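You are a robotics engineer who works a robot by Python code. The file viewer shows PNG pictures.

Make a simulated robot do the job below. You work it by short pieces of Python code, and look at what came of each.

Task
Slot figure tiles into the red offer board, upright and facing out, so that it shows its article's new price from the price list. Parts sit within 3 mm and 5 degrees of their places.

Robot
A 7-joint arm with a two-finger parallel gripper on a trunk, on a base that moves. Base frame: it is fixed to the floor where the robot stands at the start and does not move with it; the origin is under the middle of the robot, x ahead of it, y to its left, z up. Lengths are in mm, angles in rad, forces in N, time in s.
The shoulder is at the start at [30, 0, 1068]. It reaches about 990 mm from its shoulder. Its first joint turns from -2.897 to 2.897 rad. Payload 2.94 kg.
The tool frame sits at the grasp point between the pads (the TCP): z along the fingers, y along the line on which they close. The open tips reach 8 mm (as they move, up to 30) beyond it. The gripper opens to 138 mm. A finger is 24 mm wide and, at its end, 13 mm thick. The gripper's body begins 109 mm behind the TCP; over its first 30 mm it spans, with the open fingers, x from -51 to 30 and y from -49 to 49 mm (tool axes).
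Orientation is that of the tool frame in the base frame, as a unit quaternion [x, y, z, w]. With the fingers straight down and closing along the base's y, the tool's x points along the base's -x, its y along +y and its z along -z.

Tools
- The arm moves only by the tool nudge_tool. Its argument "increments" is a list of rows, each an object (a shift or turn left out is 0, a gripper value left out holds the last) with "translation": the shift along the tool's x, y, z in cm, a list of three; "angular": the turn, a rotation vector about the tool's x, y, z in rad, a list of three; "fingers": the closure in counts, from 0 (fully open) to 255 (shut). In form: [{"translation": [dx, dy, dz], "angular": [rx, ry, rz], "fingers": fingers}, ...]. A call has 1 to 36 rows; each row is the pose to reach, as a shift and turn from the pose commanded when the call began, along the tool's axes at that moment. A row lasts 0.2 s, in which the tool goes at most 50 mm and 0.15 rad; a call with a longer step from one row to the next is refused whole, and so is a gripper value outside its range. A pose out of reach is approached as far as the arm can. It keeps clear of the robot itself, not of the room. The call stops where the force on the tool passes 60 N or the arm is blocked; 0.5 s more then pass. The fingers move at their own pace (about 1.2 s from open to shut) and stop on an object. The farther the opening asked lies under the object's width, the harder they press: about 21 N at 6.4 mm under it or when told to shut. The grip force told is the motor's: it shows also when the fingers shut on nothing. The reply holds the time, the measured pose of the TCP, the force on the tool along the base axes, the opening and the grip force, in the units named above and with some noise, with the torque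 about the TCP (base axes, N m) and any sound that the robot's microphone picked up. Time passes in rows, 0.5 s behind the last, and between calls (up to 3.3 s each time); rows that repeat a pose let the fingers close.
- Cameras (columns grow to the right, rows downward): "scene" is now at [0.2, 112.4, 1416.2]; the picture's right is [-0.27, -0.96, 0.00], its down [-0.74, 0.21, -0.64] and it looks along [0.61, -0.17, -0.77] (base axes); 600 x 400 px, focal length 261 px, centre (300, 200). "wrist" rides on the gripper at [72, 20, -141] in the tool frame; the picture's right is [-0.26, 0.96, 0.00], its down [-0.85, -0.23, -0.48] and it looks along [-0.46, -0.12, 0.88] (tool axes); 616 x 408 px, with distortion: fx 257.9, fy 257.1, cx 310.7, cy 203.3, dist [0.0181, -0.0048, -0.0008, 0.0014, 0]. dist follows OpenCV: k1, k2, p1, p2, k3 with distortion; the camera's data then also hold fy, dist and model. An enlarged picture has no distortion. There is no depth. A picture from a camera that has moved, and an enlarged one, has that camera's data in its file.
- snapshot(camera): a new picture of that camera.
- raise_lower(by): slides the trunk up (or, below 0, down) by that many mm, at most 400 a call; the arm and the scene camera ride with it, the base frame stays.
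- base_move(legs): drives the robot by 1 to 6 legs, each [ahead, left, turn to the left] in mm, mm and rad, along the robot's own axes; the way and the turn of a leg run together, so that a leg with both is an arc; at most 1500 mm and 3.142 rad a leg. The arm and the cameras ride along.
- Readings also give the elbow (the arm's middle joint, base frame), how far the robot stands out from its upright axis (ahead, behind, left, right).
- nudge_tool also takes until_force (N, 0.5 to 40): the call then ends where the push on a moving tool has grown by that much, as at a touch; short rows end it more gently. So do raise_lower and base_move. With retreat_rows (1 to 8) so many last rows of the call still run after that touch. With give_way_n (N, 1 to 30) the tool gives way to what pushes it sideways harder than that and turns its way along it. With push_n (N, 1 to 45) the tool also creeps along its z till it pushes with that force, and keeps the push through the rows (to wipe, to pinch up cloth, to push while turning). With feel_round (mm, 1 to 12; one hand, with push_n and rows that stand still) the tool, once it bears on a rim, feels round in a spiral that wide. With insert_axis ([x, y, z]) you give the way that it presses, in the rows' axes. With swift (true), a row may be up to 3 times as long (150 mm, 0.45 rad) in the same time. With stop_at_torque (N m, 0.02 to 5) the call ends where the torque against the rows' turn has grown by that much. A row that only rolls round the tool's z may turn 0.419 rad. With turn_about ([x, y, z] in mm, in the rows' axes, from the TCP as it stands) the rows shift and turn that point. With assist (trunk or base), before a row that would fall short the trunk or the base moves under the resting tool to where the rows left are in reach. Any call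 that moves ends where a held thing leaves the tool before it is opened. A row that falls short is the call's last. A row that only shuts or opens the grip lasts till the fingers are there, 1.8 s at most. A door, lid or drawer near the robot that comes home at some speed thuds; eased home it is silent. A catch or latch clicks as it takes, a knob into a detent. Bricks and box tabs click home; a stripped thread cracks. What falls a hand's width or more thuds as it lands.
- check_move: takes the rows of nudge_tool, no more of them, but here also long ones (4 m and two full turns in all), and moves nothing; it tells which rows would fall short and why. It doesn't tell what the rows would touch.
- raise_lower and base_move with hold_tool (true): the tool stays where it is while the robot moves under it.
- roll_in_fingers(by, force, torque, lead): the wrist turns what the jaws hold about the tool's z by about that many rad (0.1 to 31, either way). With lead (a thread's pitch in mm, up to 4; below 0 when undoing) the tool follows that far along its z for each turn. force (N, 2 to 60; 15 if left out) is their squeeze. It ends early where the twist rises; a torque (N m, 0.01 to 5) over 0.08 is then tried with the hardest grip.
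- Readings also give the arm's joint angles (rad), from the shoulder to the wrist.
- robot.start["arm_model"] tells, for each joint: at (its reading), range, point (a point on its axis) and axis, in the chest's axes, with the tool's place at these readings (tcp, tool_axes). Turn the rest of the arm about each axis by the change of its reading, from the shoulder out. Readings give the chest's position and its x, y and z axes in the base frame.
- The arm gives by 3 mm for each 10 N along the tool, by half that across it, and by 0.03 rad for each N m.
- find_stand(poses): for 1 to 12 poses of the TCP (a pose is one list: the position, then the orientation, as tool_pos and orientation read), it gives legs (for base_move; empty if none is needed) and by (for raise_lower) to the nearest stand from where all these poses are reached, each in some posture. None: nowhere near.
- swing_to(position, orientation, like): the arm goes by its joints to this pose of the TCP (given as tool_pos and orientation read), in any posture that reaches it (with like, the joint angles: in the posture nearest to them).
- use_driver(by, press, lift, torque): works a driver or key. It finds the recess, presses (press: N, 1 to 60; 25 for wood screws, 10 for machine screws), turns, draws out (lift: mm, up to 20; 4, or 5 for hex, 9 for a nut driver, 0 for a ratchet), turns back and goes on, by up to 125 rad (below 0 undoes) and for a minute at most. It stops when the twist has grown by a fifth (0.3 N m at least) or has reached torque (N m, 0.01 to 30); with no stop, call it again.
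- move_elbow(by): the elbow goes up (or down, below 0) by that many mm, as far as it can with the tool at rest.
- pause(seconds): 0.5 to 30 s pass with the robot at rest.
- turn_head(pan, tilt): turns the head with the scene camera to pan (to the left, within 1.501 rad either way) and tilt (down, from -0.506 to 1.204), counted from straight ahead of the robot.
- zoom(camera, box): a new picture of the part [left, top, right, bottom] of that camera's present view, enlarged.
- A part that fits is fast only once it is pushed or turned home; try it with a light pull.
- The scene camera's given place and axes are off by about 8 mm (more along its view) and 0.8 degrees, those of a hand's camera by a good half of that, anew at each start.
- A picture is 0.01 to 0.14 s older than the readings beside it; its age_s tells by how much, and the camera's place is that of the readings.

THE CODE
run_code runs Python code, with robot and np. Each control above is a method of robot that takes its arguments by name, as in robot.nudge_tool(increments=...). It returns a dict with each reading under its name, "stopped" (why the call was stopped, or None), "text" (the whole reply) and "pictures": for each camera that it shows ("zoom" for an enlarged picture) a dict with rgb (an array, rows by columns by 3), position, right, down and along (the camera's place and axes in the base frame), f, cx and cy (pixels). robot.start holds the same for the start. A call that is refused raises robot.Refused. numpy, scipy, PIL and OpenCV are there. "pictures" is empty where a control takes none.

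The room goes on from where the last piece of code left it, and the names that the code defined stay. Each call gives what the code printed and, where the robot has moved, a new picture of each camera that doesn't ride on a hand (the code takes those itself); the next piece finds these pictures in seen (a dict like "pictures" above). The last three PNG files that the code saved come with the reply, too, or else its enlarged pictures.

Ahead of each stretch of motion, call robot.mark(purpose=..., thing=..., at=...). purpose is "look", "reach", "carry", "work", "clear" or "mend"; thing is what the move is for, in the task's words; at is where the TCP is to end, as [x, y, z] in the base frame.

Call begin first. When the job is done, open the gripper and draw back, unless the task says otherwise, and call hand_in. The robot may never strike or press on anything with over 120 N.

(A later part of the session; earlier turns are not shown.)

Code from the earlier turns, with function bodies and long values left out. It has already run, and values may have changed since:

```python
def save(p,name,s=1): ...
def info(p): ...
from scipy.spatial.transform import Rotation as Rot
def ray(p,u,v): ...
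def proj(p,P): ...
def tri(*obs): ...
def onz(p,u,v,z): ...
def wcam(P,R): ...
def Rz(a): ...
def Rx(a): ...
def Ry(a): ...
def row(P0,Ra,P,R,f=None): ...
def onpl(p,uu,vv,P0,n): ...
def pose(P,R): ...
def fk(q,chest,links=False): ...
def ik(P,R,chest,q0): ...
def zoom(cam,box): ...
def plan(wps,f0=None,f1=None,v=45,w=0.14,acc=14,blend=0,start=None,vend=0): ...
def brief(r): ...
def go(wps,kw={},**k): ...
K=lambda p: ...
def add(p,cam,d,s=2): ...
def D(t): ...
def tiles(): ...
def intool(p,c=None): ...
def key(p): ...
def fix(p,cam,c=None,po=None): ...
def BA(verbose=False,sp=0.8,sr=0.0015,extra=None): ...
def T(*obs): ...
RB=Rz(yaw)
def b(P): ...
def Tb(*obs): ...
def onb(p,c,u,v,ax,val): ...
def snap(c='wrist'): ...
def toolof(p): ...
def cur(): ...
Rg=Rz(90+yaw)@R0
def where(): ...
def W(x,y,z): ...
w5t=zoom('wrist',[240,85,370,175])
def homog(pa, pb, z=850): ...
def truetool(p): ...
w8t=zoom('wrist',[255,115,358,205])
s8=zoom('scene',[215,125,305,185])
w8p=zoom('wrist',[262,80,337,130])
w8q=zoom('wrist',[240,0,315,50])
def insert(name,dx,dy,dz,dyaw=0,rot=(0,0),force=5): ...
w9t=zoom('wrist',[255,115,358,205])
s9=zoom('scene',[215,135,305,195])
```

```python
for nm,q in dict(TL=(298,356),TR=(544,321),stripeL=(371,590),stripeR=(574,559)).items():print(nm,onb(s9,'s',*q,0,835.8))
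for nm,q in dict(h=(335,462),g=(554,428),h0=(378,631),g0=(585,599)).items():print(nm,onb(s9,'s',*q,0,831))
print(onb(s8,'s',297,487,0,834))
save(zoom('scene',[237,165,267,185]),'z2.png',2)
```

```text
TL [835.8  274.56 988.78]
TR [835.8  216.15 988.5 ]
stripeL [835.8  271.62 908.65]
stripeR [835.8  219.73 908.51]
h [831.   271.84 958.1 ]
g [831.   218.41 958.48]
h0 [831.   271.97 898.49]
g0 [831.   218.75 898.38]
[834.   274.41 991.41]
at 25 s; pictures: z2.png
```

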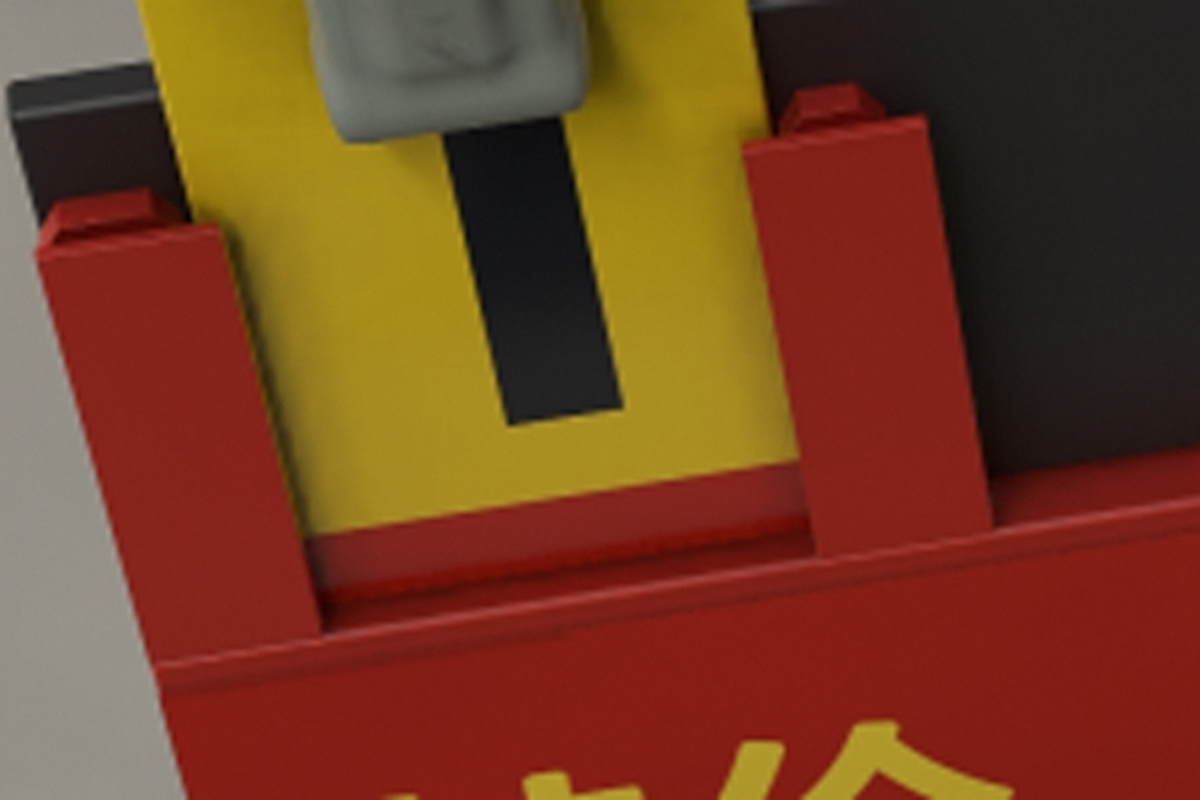

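```python
def release_and_reach(name,nxt,tx,ty):
    P,R=cur();g=b(P)
    robot.mark(purpose='clear',thing=name,at=W(g[0],g[1],1032).tolist())
    rows=[{'fingers':216}]+[row(P,R,W(g[0],g[1],g[2]+z),R,208) for z in (7,19,29,33)]
    r=robot.nudge_tool(increments=rows);brief(r)
    if r['stopped']: return r
    Hh=W(tx,ty,935)
    robot.mark(purpose='reach',thing=nxt,at=Hh.tolist())
    wps=[(W(g[0]-70,g[1]+(ty-g[1])*.33,1040),Rg),(W(tx,ty,985),Rg),(Hh,Rg)]
    r=go(wps,blend=45,v=42,acc=12);where();return r
r=release_and_reach('figure tile 1','figure tile 6',626,-59.2)
wa=snap();save(wa,'w.png',2)
wat=zoom('wrist',[240,85,375,215]);save(wat,'z1.png',2)
save(zoom('scene',[215,135,305,195]),'z2.png',2)
```

```text
{'stopped': None, 'time': 26.2, 'tool_pos': [852.1, 185.6, 1032.1], 'orientation': [-0.684, 0.73, -0.001, 0.0], 'wrist_force': [-0.2, 0.5, -0.4], 'ft_torque': [0.01, -0.01, 0.02], 'opening': 25.6, 'grip_force': 0.0, 'joint angles': [0.276, 1.056, 0.976, 1.114, -0.833, 1.349, -0.915], 'chest position': [202.5, 74.3, 1197.5]} {"joints allow a turn about the tool's z of": [4.538, -2.094]}
{'stopped': None, 'time': 29.2, 'tool_pos': [619.8, -102.0, 935.9], 'orientation': [-0.684, 0.73, 0.0, 0.0], 'wrist_force': [-0.4, 0.5, 0.2], 'ft_torque': [-0.01, -0.02, 0.01], 'opening': 25.6, 'grip_force': 0.1, 'joint angles': [1.213, 0.827, 0.993, 2.053, -0.981, 0.836, -1.131], 'chest position': [202.5, 74.3, 1197.7]} {"joints allow a turn about the tool's z of": [5.934, -2.094]}
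TCP board-frame [625.98 -58.88 936.57] rot err deg (board axes) [ 0.04 -0.07  0.02]
at 29 s; pictures: scene, w.png, z1.png, z2.png
```

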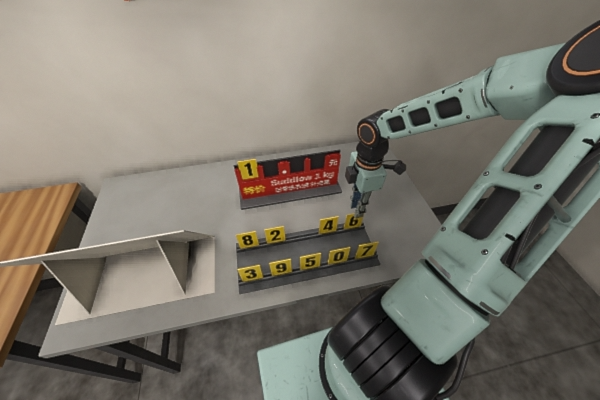

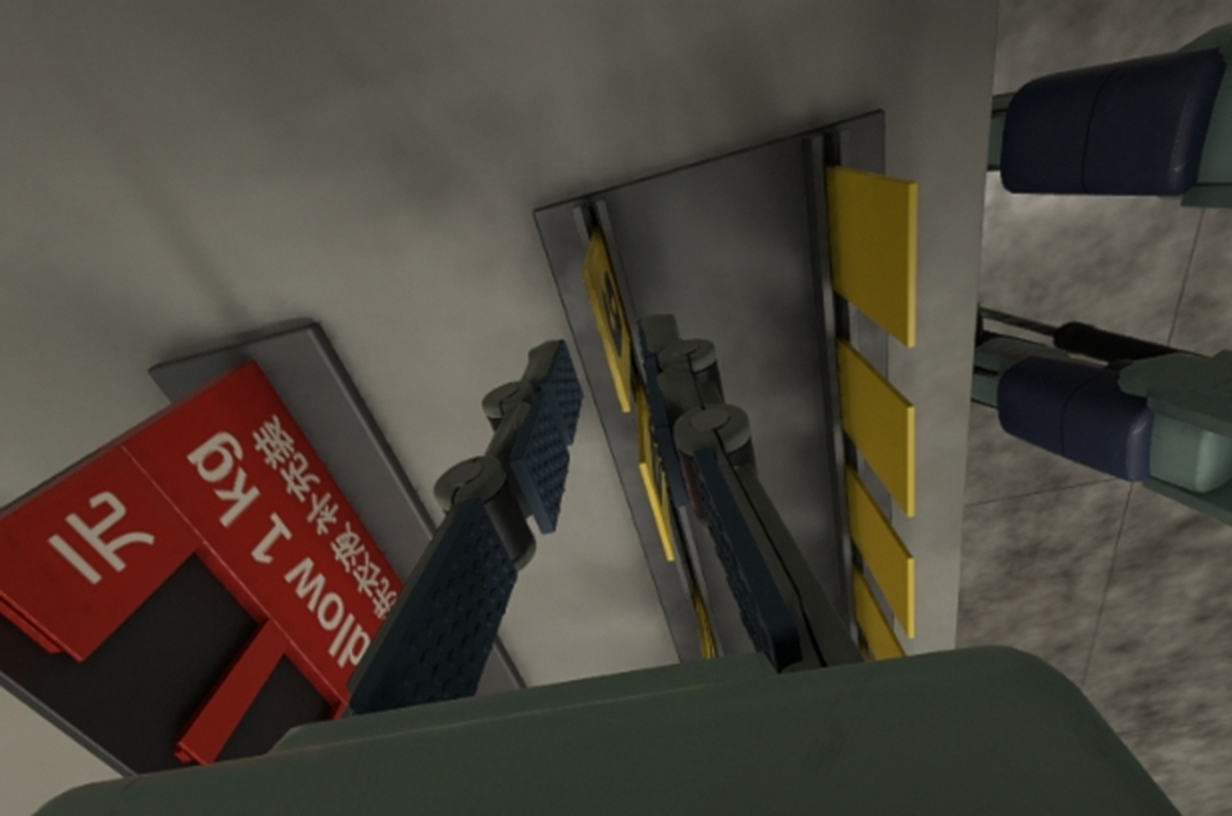

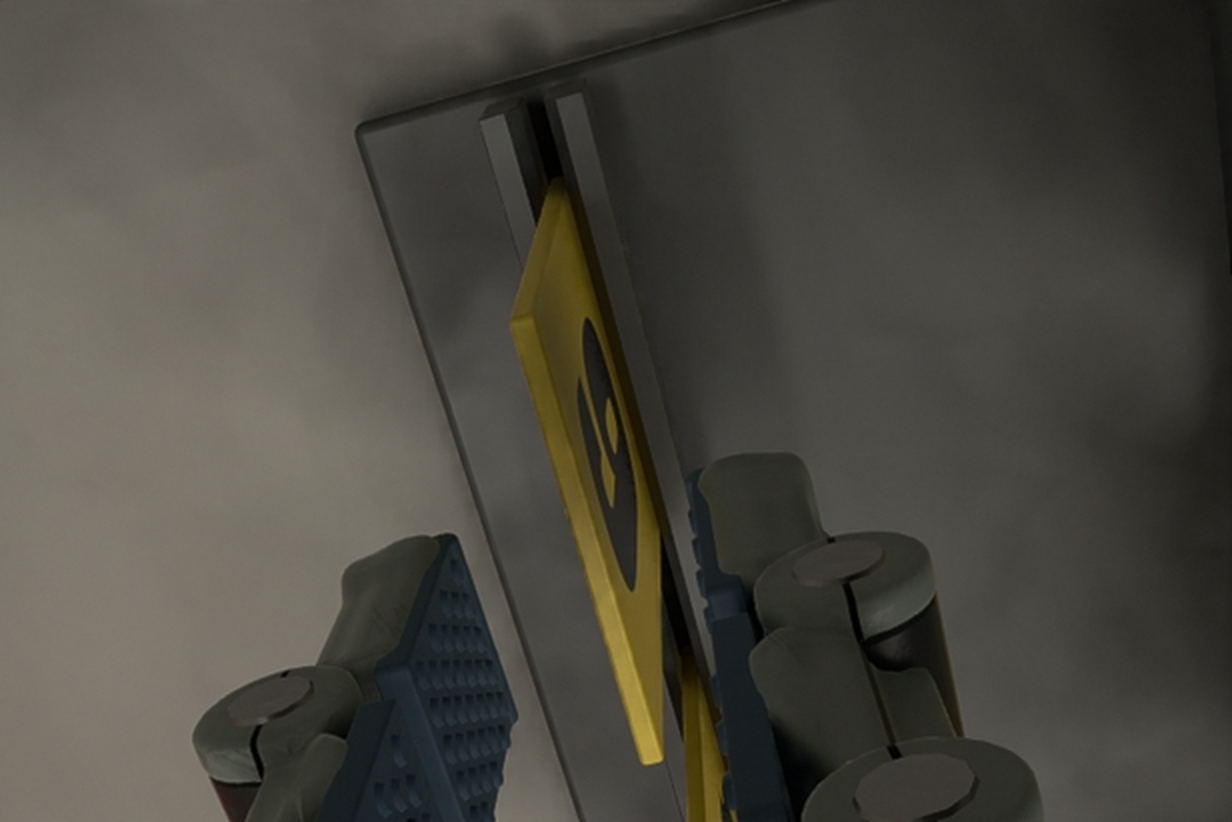

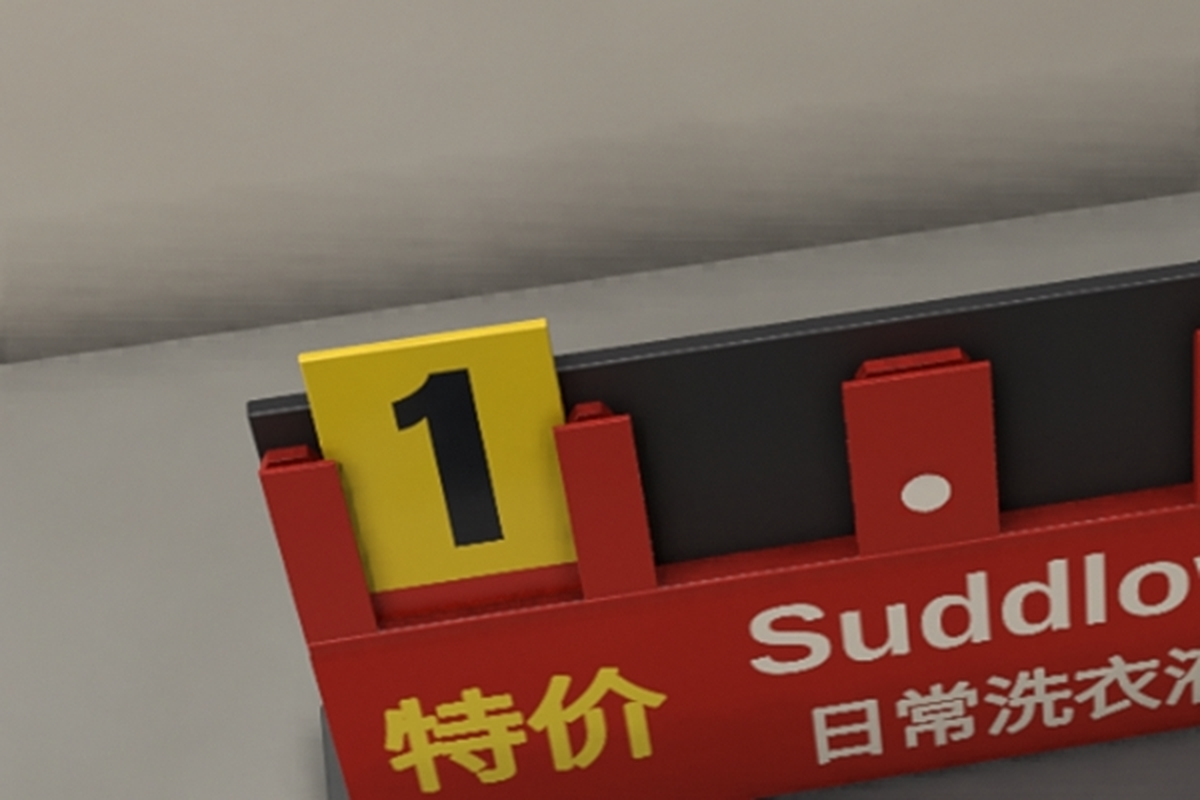

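```python
from scipy.optimize import brentq
def tile_in_tool(p,a,c,wd=58.6):
    q=intool(p);f=lambda z:np.linalg.norm(onz(q,a[0]/2,a[1]/2,z)-onz(q,c[0]/2,c[1]/2,z))-wd
    z=brentq(f,0,200);return onz(q,a[0]/2,a[1]/2,z),onz(q,c[0]/2,c[1]/2,z)
print(tile_in_tool(wat,(521,322),(651,764)))
print(onb(wat,'w',521,322,2,894.1),onb(wat,'w',651,764,2,894.1),onb(wat,'w',557,180,2,804))
print('check on earlier view',tile_in_tool(w5t,(729,168),(861,734)),993.17-894.1)
```

```text
(array([29.25, -1.36, 42.1 ]), array([-29.35,  -1.63,  42.1 ]))
[627.45 -88.02 894.1 ] [627.71 -29.28 894.1 ] [627.75 -88.22 804.  ]
check on earlier view (array([38.51, 20.12, 97.19]), array([-20.09,  19.8 ,  97.19])) 99.06999999999994
at 29 s; pictures: none, as the robot has not moved
```

```python
def pick_and_carry(name,dx,dy,dz,sy,sx=837.2):
    P,R=cur();G=P+W(dx,dy,-dz)
    robot.mark(purpose='reach',thing=name,at=G.tolist())
    rows=[row(P,R,P+W(dx,dy,-dz*k),Rg,f) for k,f in ((.25,208),(.65,212),(.9,216),(1,220))]
    rows+=[dict(rows[-1],fingers=255)]*2
    r=robot.nudge_tool(increments=rows);brief(r);where()
    if r['stopped'] or r['opening']<1.5 or np.linalg.norm(r['wrist_force'])>3.5: print('CHECK');return r
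    P,R=cur();g=b(P);Hh=W(sx,sy,1081)
    robot.mark(purpose='carry',thing=name,at=Hh.tolist())
    wps=[(W(g[0],g[1],1045 if g[0]<570 else 985),R),(W(785,sy+(g[1]-sy)*.22,1093),Rg),(Hh,Rg)]
    rows=plan(wps,blend=45 if g[0]>570 else 40,v=30,acc=6,start=(P+[0,0,9],R))
    off=R.T@np.array([0,0,.9])
    rows=[row(P,R,P+[0,0,z],R) for z in (2,5,9)]+[dict(q,translation=[float(x) for x in np.array(q['translation'])+off]) for q in rows]
    r=robot.nudge_tool(increments=rows);brief(r);where();return r
r=pick_and_carry('figure tile 6',1.2,0,31,173.5)
wbt=zoom('wrist',[255,115,358,205]);save(wbt,'z1.png',2)
wbp=zoom('wrist',[262,80,337,130]);save(wbp,'z3.png',2)
sb=zoom('scene',[228,122,318,182]);save(sb,'z2.png',2)
```

```text
{'stopped': None, 'time': 31.2, 'tool_pos': [621.1, -103.8, 905.8], 'orientation': [-0.683, 0.731, 0.003, -0.002], 'wrist_force': [-0.4, -0.5, 0.7], 'ft_torque': [-0.02, -0.01, -0.01], 'opening': 2.8, 'grip_force': 18.0, 'joint angles': [1.171, 0.887, 0.932, 2.042, -1.047, 0.803, -1.087], 'chest position': [202.5, 74.3, 1197.3]} {'mean force': [-0.02, 0.21, -0.19], "joints allow a turn about the tool's z of": [5.934, -2.094]}
TCP board-frame [625.91 -60.64 905.13] rot err deg (board axes) [0.19 0.34 0.03]
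{'stopped': None, 'time': 35.8, 'tool_pos': [847.1, 116.9, 1079.3], 'orientation': [-0.683, 0.73, -0.003, -0.001], 'wrist_force': [-0.1, 0.2, -0.7], 'ft_torque': [0.0, 0.0, 0.03], 'opening': 2.8, 'grip_force': 18.3, 'joint angles': [0.421, 0.984, 1.035, 1.14, -0.817, 1.415, -1.012], 'chest position': [202.5, 74.4, 1197.0]} {"joints allow a turn about the tool's z of": [4.363, -2.094]}
TCP board-frame [ 837.1   175.67 1079.07] rot err deg (board axes) [-0.22 -0.12  0.03]
at 36 s; pictures: scene, z1.png, z3.png, z2.png
```

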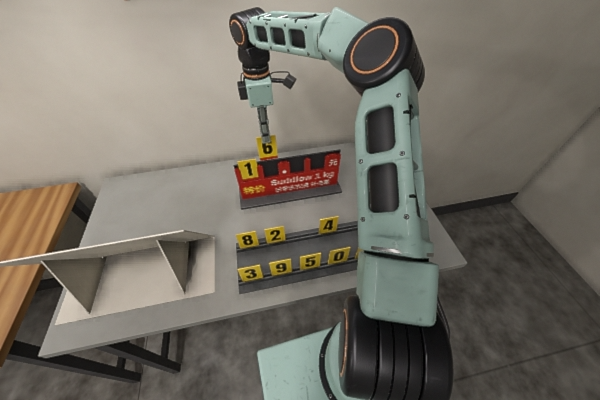

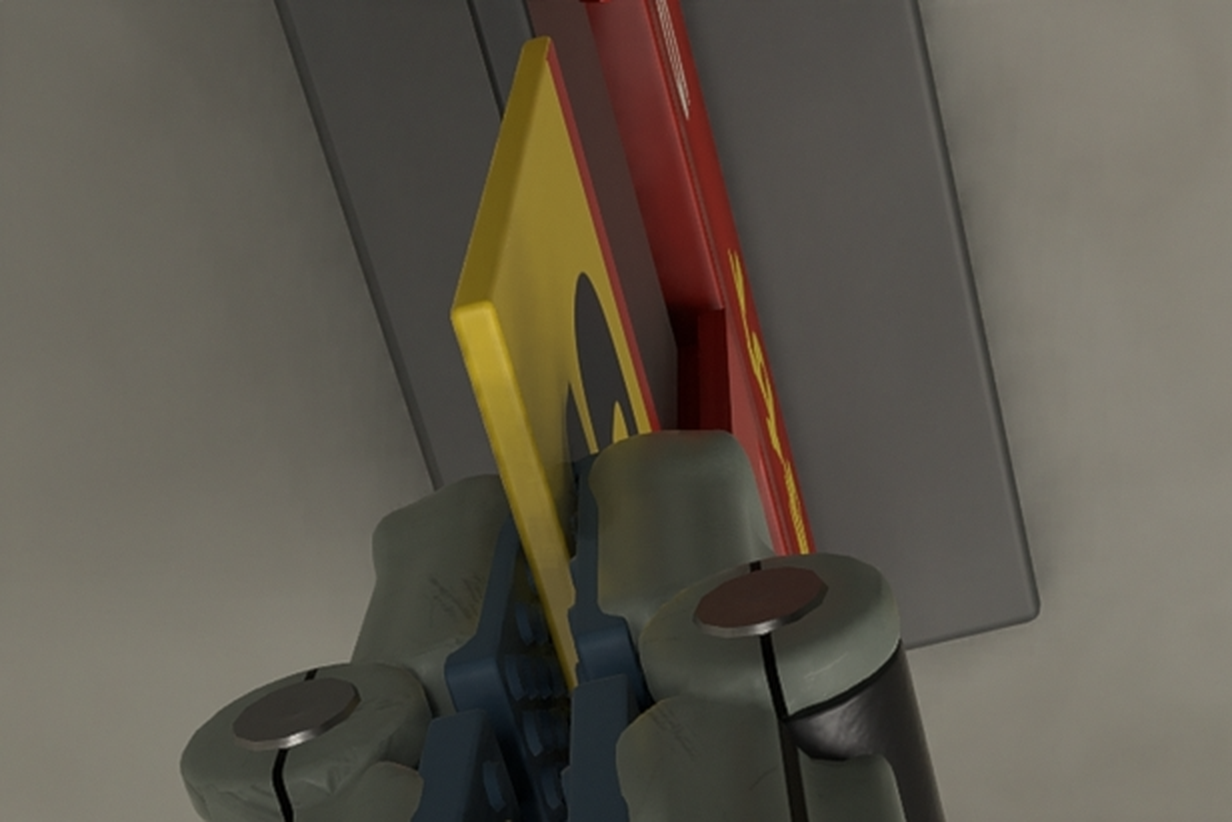

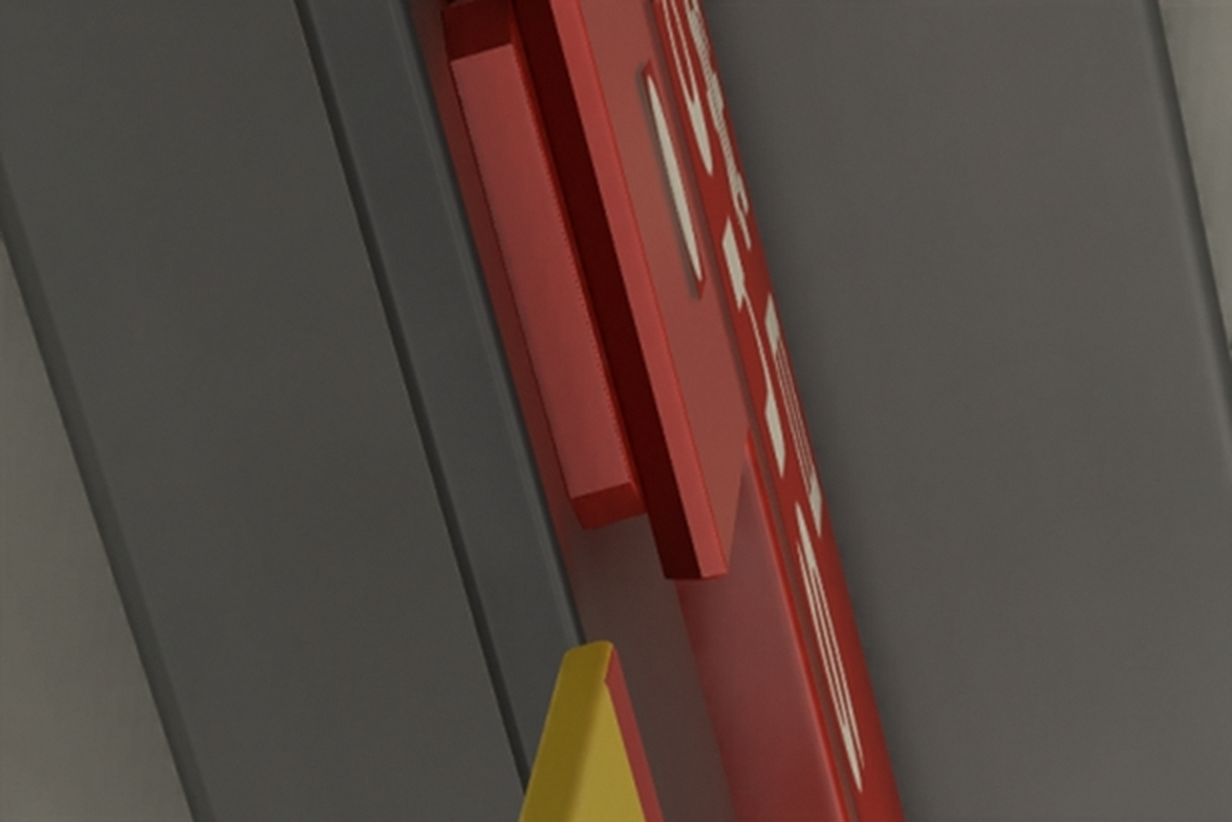

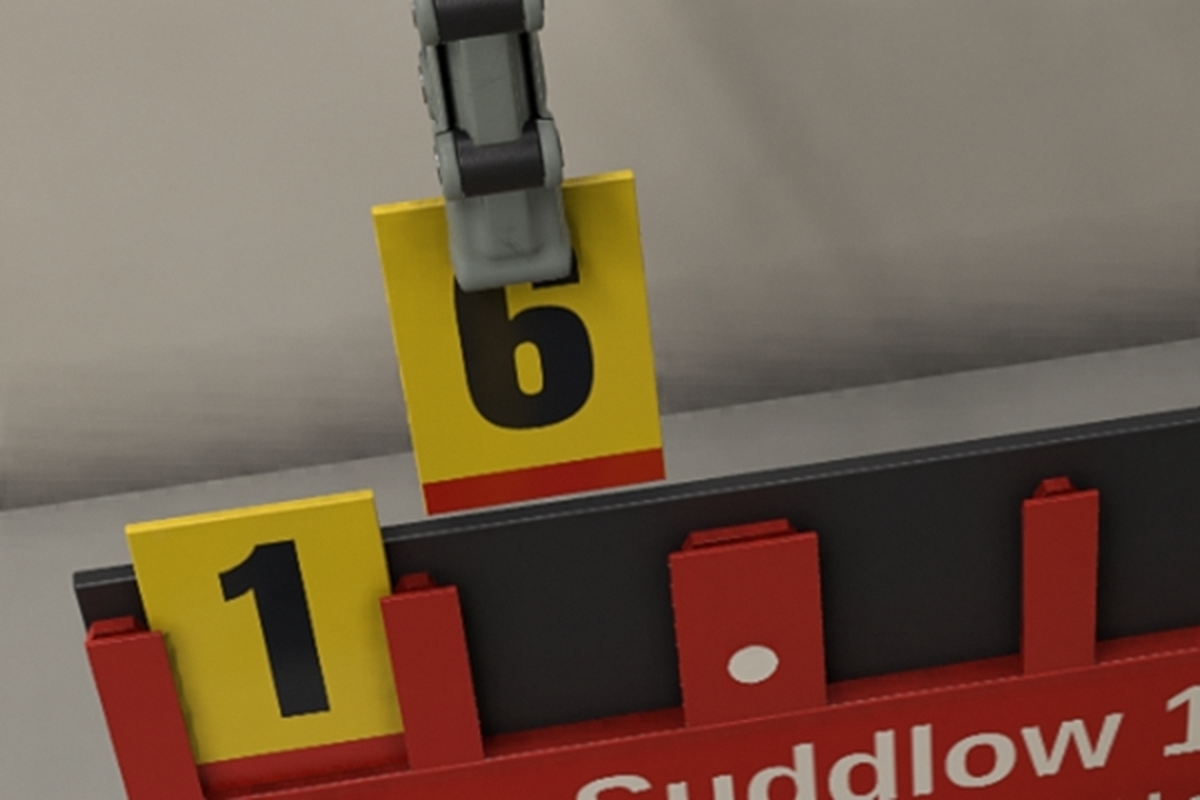

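```python
def measure(p,tile,spb,spf,lip):
    P,R=toolof(p);t=onz(intool(p),tile[0]/2,tile[1]/2,100.7);tb=b(P+R@t)
    a,c,l=[onb(p,'w',*q,2,958.3) for q in (spb,spf,lip)]
    print('tile in tool',t,'tile',tb,'spacer',a,c,'lip',l)
    print('dx',round((a[0]+c[0])/2-tb[0],2),'dy',round((a[1]+c[1])/2+3.65-tb[1],2),round(l[1]-2.8-tb[1],2),'dz',round(tb[2]-898.3,2))
measure(wbp,(588,645),(570,499),(630,483),(726,572))
for nm,q in dict(BL=(428,515),BR=(665,480),TL=(372,213),TR=(634,177)).items():print(nm,onb(sb,'s',*q,0,835.8))
for nm,q in dict(f=(458,589),e=(669,555),f0=(484,761),e0=(687,730)).items():print(nm,onb(sb,'s',*q,0,831))
```

```text
tile in tool [ 29.56  -0.3  100.7 ] tile [837.62 145.73 978.48] spacer [838.38 140.79 958.3 ] [834.72 140.83 958.3 ] lip [830.61 147.1  958.3 ]
dx -1.07 dy -1.26 -1.43 dz 80.18
BL [835.8  203.54 979.02]
BR [835.8  145.56 979.07]
TL [ 835.8   204.52 1068.21]
TR [ 835.8   145.73 1068.31]
f [831.   199.35 958.26]
e [831.   146.84 959.04]
f0 [831.   199.96 897.95]
e0 [831.   146.74 897.7 ]
at 36 s; pictures: none, as the robot has not moved
```

```python
r=insert('figure tile 6',-1.2,-1.7,80.3,rot=(0.22,0))
save(zoom('wrist',[255,115,358,205]),'z1.png',2)
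sc=zoom('scene',[228,135,318,195]);save(sc,'z2.png',2)
```

```text
{'stopped': None, 'time': 40.0, 'tool_pos': [846.9, 115.2, 998.8], 'orientation': [-0.682, 0.731, -0.002, -0.001], 'wrist_force': [-0.8, 1.1, 0.1], 'ft_torque': [0.01, -0.02, 0.0], 'opening': 2.8, 'grip_force': 17.8, 'joint angles': [0.421, 1.059, 0.963, 1.229, -0.857, 1.262, -0.976], 'chest position': [202.4, 74.3, 1197.0]} {"joints allow a turn about the tool's z of": [4.887, -2.094]}
TCP board-frame [837.39 173.93 999.62] rot err deg (board axes) [-0.11 -0.15 -0.02]
at 40 s; pictures: scene, z1.png, z2.png
```

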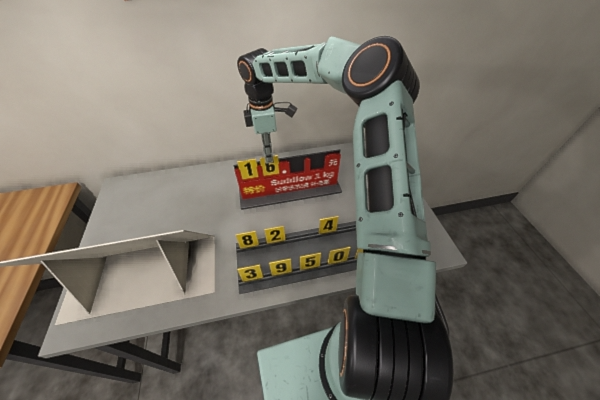

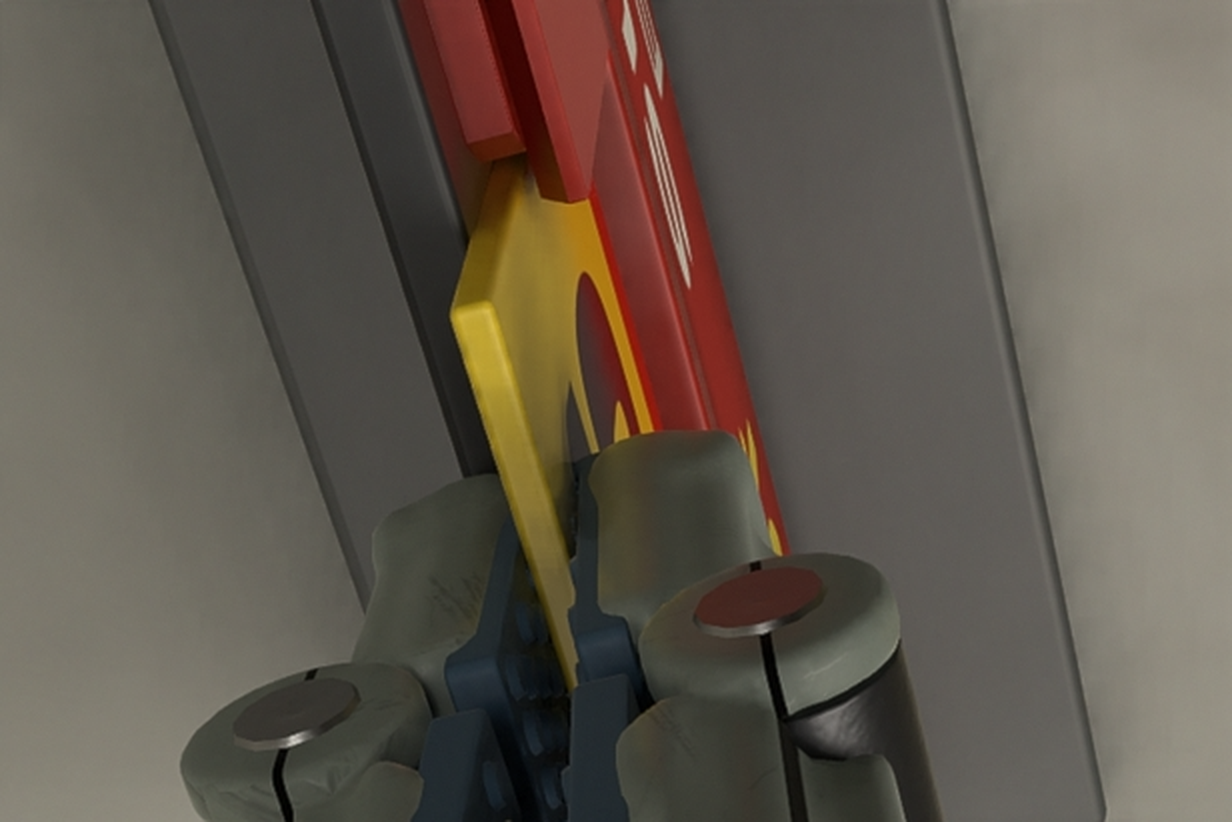

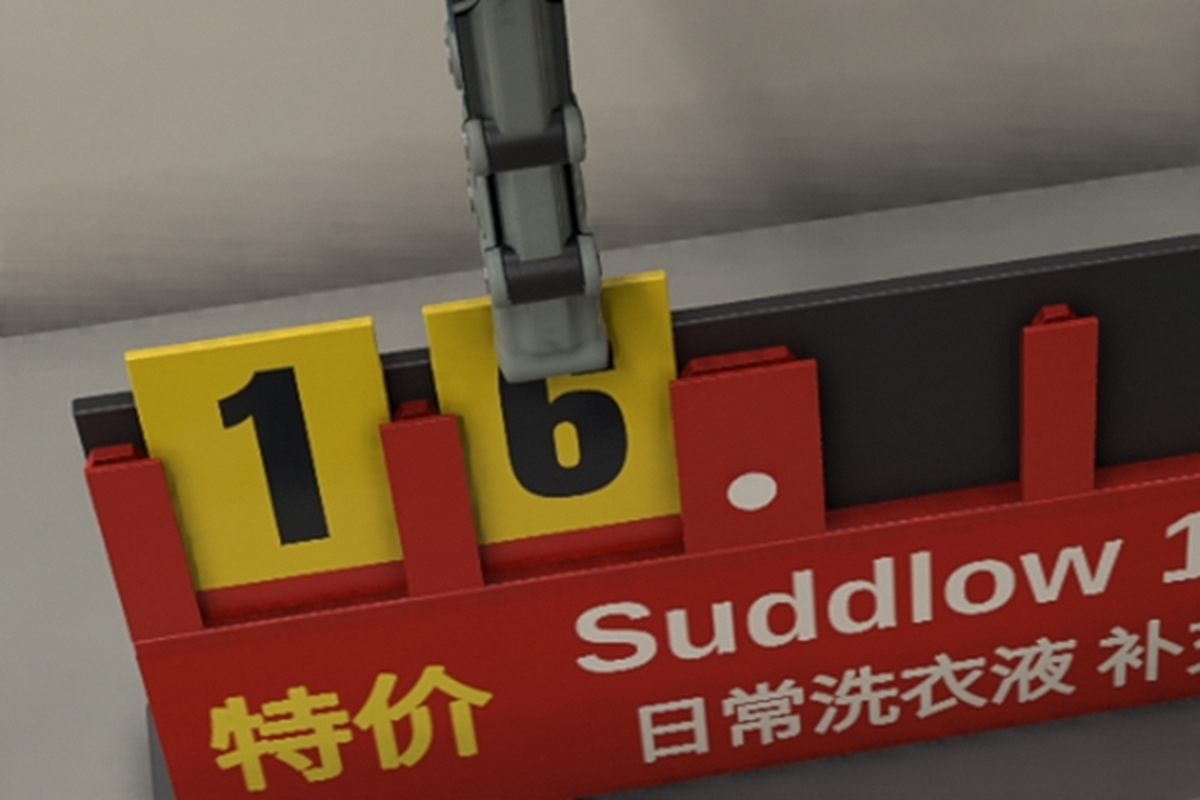

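```python
c=robot.check_move(increments=plan([(W(837,174,1035),Rg),(W(516,195.8,985),Rg),(W(516,195.8,904),Rg)]))['text'];print(c)
if c.startswith('every row'):
    r=release_and_reach('figure tile 6','figure tile 9',517,195.8)
    wat=zoom('wrist',[240,85,375,215]);save(wat,'z1.png',2)
    save(zoom('scene',[228,135,318,195]),'z2.png',2)
```

```text
every row is in reach
{'stopped': None, 'time': 41.6, 'tool_pos': [846.4, 115.5, 1032.0], 'orientation': [-0.684, 0.73, -0.002, 0.0], 'wrist_force': [-0.2, -0.2, 0.1], 'ft_torque': [-0.04, 0.03, 0.03], 'opening': 25.1, 'grip_force': 0.0, 'joint angles': [0.431, 1.028, 1.007, 1.206, -0.848, 1.325, -0.986], 'chest position': [202.6, 74.6, 1196.6]} {"joints allow a turn about the tool's z of": [4.712, -2.094]}
{'stopped': None, 'time': 44.4, 'tool_pos': [528.8, 160.1, 935.5], 'orientation': [-0.683, 0.731, 0.001, -0.002], 'wrist_force': [0.4, -0.2, 0.0], 'ft_torque': [-0.04, 0.01, 0.02], 'opening': 25.1, 'grip_force': 0.1, 'joint angles': [0.623, 0.6, 1.012, 2.436, -0.997, 0.609, -0.3], 'chest position': [203.1, 75.3, 1197.7]} {"joints allow a turn about the tool's z of": [5.411, -2.967]}
TCP board-frame [516.71 196.82 935.29] rot err deg (board axes) [-0.12  0.16 -0.08]
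at 44 s; pictures: scene, z1.png, z2.png
```

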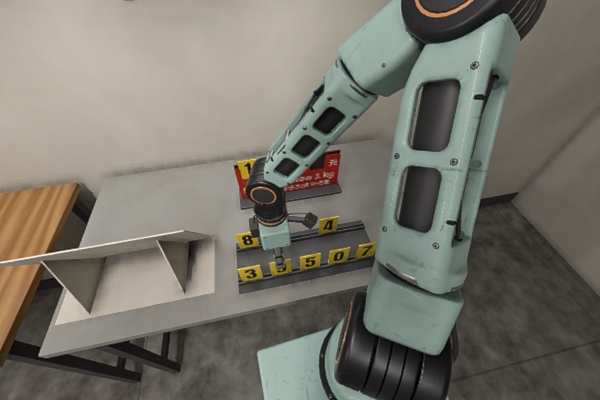

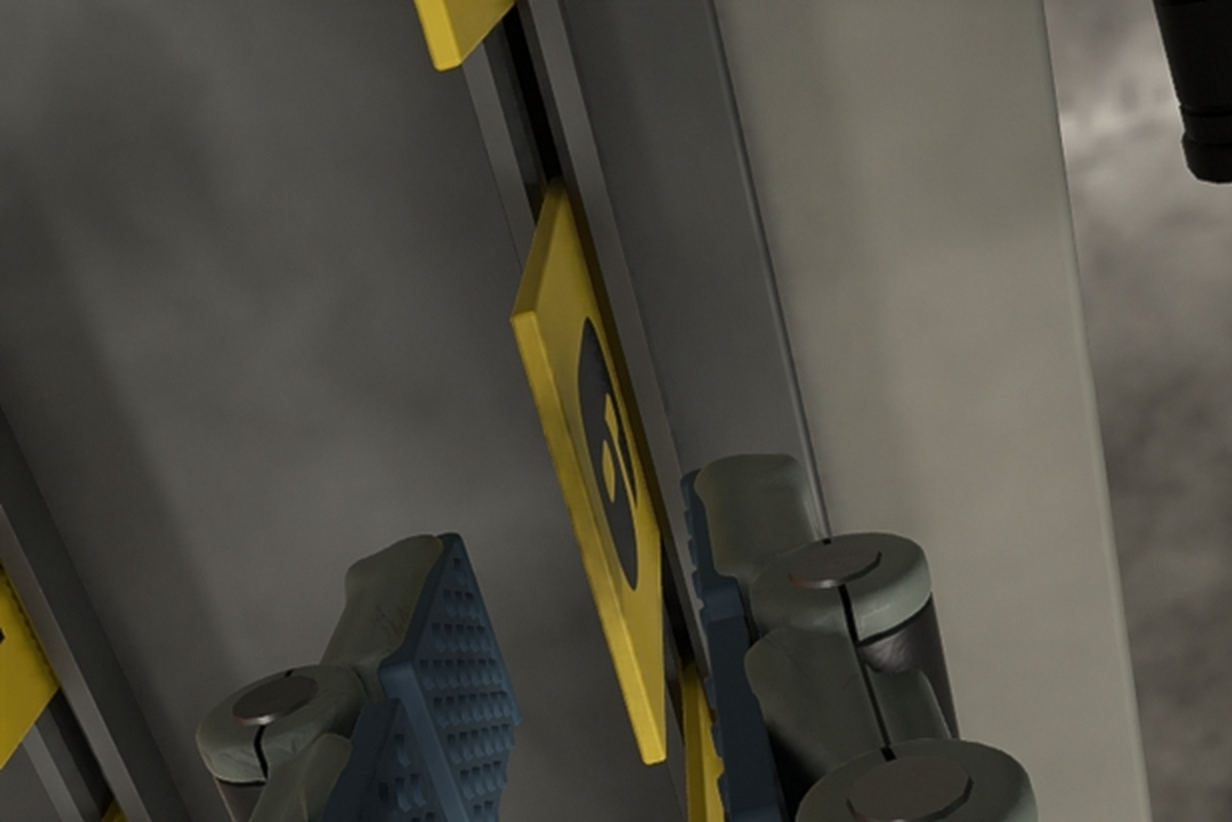

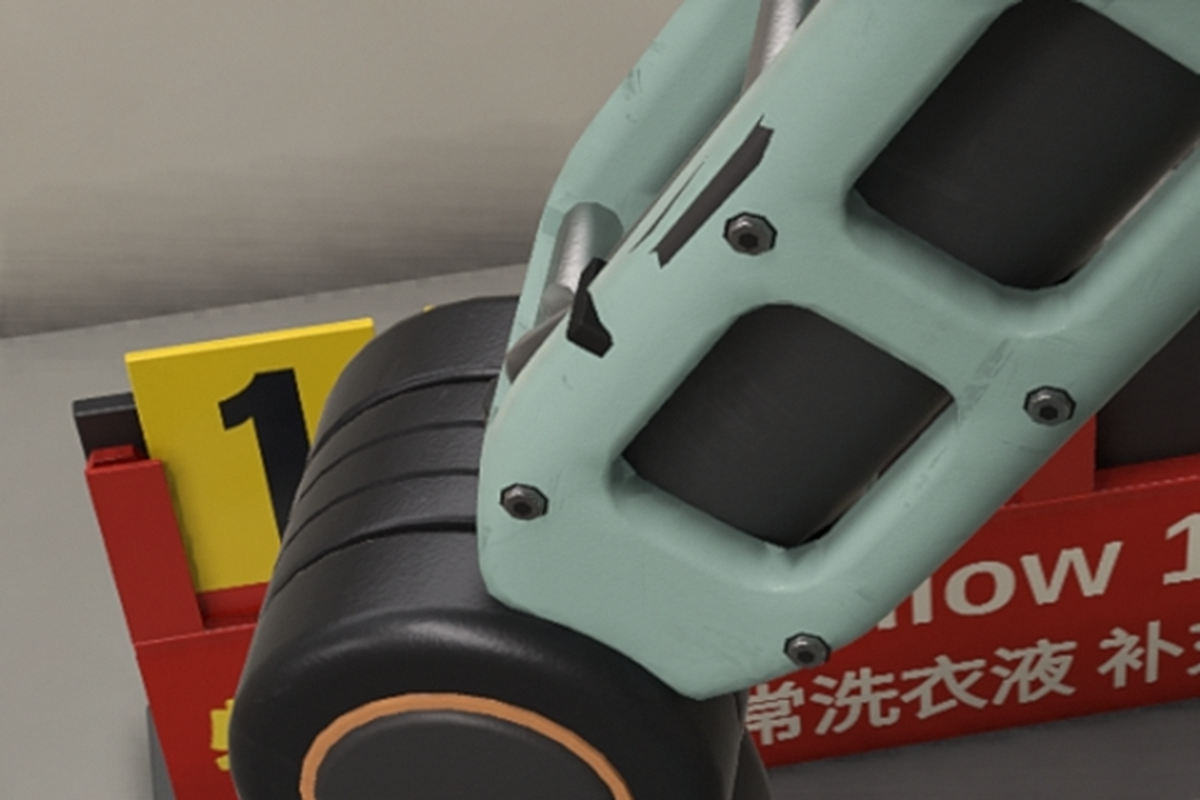

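```python
a,c=tile_in_tool(wat,(522,319),(654,763));m=(a+c)/2;print(a,c)
r=pick_and_carry('figure tile 9',-m[1]-0.3,-m[0],31,83.3,sx=836.7)
wbt=zoom('wrist',[255,115,358,205]);save(wbt,'z1.png',2)
wbp=zoom('wrist',[262,80,337,130]);save(wbp,'z3.png',2)
sb=zoom('scene',[245,118,335,178]);save(sb,'z2.png',2)
```

```text
[29.71 -1.05 41.33] [-28.89  -1.11  41.33]
{'stopped': None, 'time': 46.2, 'tool_pos': [529.1, 159.3, 904.0], 'orientation': [-0.682, 0.731, 0.002, 0.001], 'wrist_force': [-0.6, -0.1, -0.5], 'ft_torque': [0.01, -0.02, 0.0], 'opening': 2.8, 'grip_force': 18.0, 'joint angles': [0.515, 0.658, 0.871, 2.436, -1.143, 0.538, -0.182], 'chest position': [203.0, 75.3, 1197.7]} {'mean force': [0.15, -0.22, 0.28], "joints allow a turn about the tool's z of": [5.411, -2.967]}
TCP board-frame [517.81 196.13 905.02] rot err deg (board axes) [ 0.15 -0.1  -0.06]
{'stopped': None, 'time': 51.2, 'tool_pos': [840.0, 26.4, 1080.7], 'orientation': [-0.683, 0.731, 0.002, 0.001], 'wrist_force': [0.1, 0.2, -1.0], 'ft_torque': [-0.02, 0.02, 0.02], 'opening': 2.8, 'grip_force': 18.2, 'joint angles': [0.595, 0.979, 1.061, 1.173, -0.822, 1.412, -1.147], 'chest position': [203.0, 75.2, 1198.0]} {"joints allow a turn about the tool's z of": [4.538, -1.92]}
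TCP board-frame [ 837.42   83.13 1081.36] rot err deg (board axes) [ 0.11 -0.06 -0.09]
at 51 s; pictures: scene, z1.png, z3.png, z2.png
```

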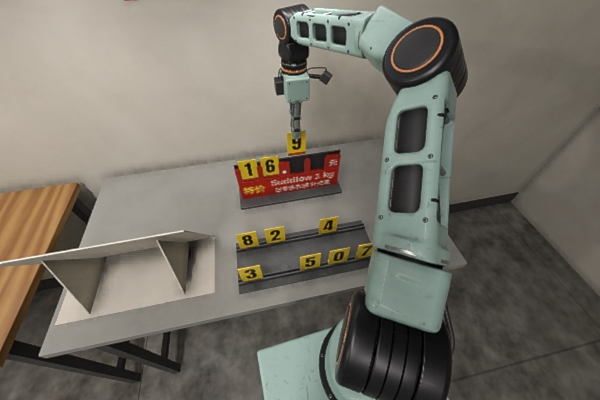

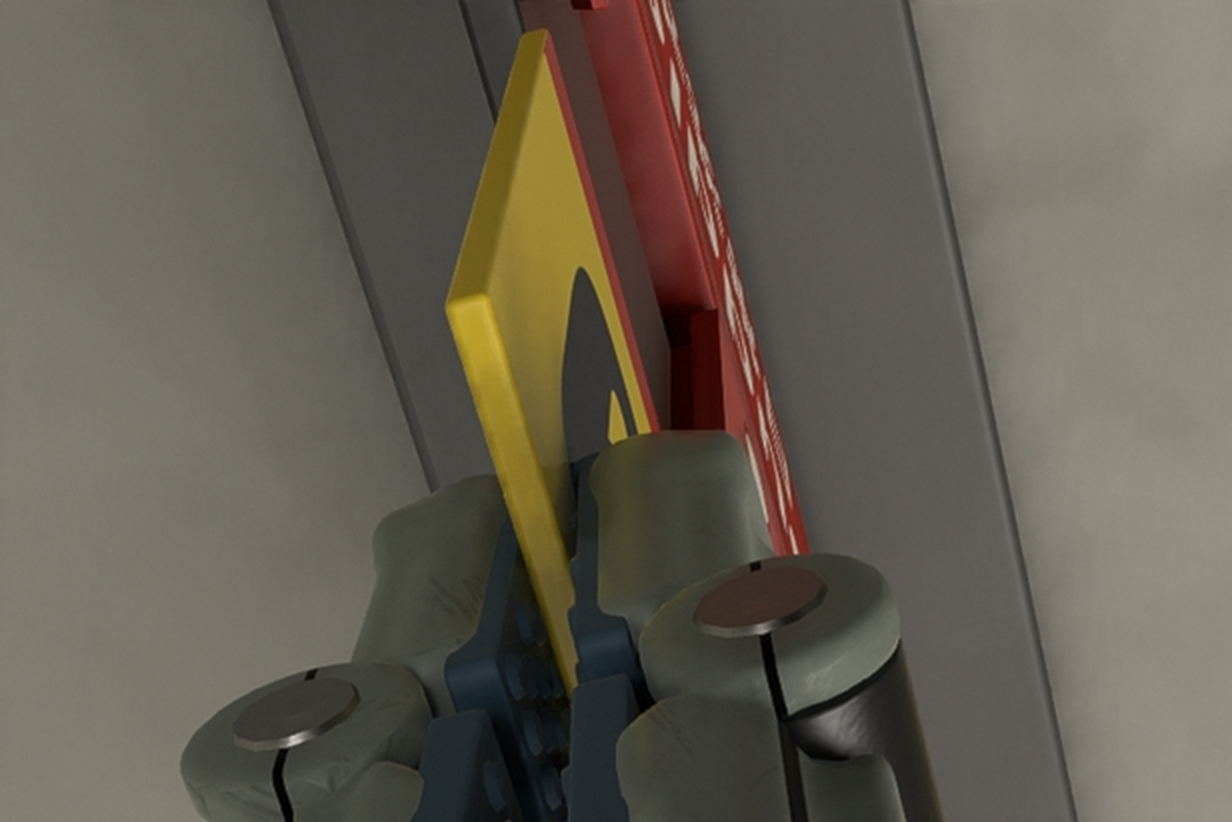

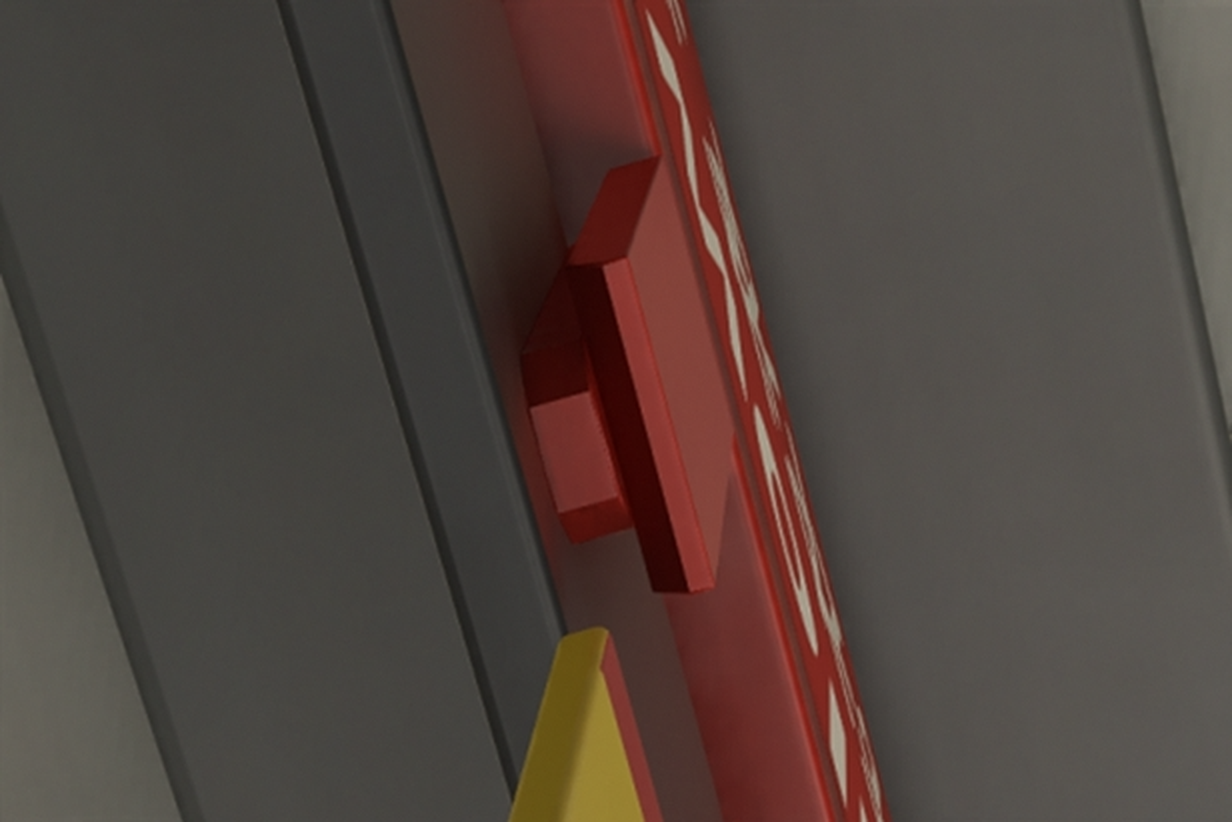

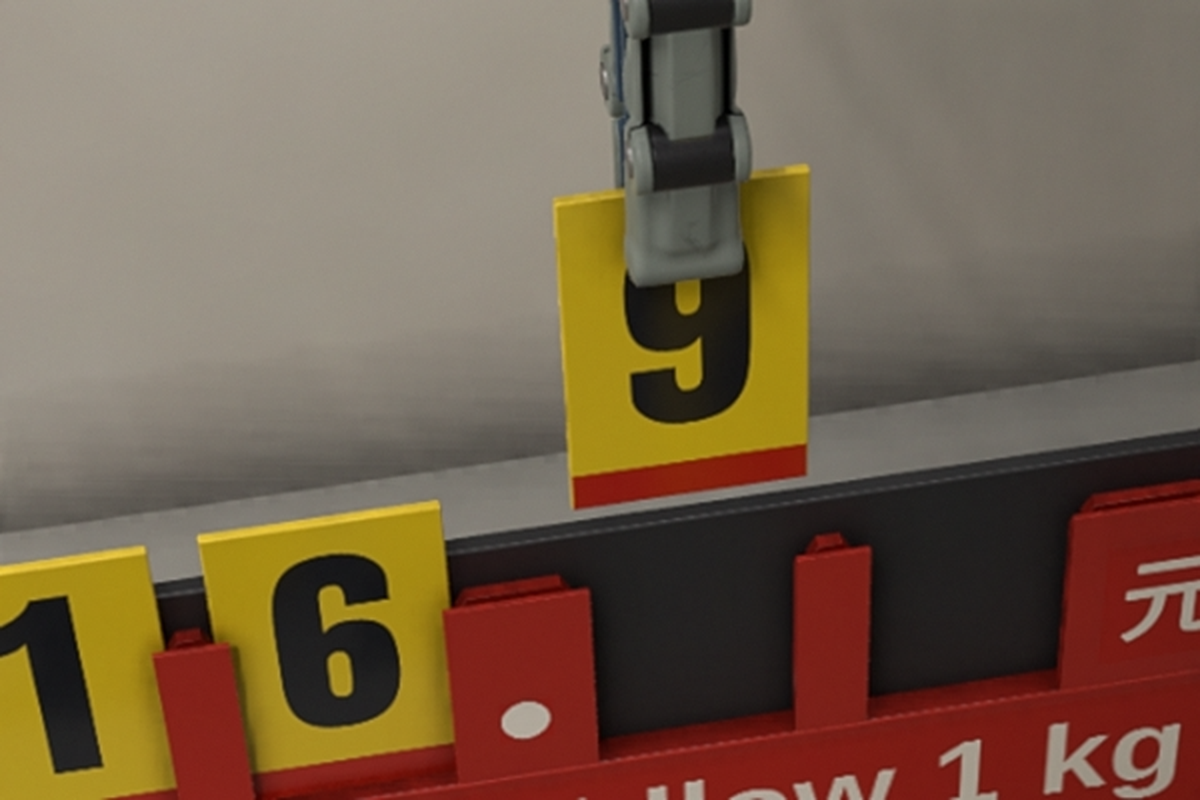

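```python
measure(wbp,(584,632),(559,514),(618,499),(713,587))
for nm,q in dict(BL=(575,509),BR=(806,474),TL=(556,205),TR=(809,171)).items():print(nm,onb(sb,'s',*q,0,835.5))
for nm,q in dict(d=(589,590),c=(795,558),d0=(601,762),c0=(796,731)).items():print(nm,onb(sb,'s',*q,0,831))
```

```text
tile in tool [ 30.28  -0.32 100.7 ] tile [837.81  53.04 980.6 ] spacer [839.59  49.87 958.3 ] [835.98  49.96 958.3 ] lip [831.89  56.24 958.3 ]
dx -0.02 dy 0.53 0.39 dz 82.3
BL [835.5  111.67 981.49]
BR [835.5   53.74 981.83]
TL [ 835.5   111.87 1070.71]
TR [ 835.5    53.53 1070.61]
d [831.   110.   958.67]
c [831.    57.46 959.05]
d0 [831.   109.42 898.3 ]
c0 [831.   57.  898.5]
at 51 s; pictures: none, as the robot has not moved
```

```python
r=insert('figure tile 9',-0.3,0.6,82.3)
save(zoom('wrist',[255,115,358,205]),'z1.png',2)
sc=zoom('scene',[245,130,335,190]);save(sc,'z2.png',2)
```

```text
{'stopped': None, 'time': 55.5, 'tool_pos': [840.4, 25.9, 999.0], 'orientation': [-0.682, 0.731, 0.0, 0.001], 'wrist_force': [0.2, 0.1, 1.8], 'ft_torque': [0.0, -0.04, -0.02], 'opening': 2.8, 'grip_force': 18.2, 'joint angles': [0.597, 1.066, 1.004, 1.262, -0.885, 1.264, -1.098], 'chest position': [202.9, 75.2, 1197.6]} {"joints allow a turn about the tool's z of": [5.061, -1.92]}
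TCP board-frame [836.4   84.52 999.1 ] rot err deg (board axes) [ 0.13 -0.09 -0.09]
at 56 s; pictures: scene, z1.png, z2.png
```

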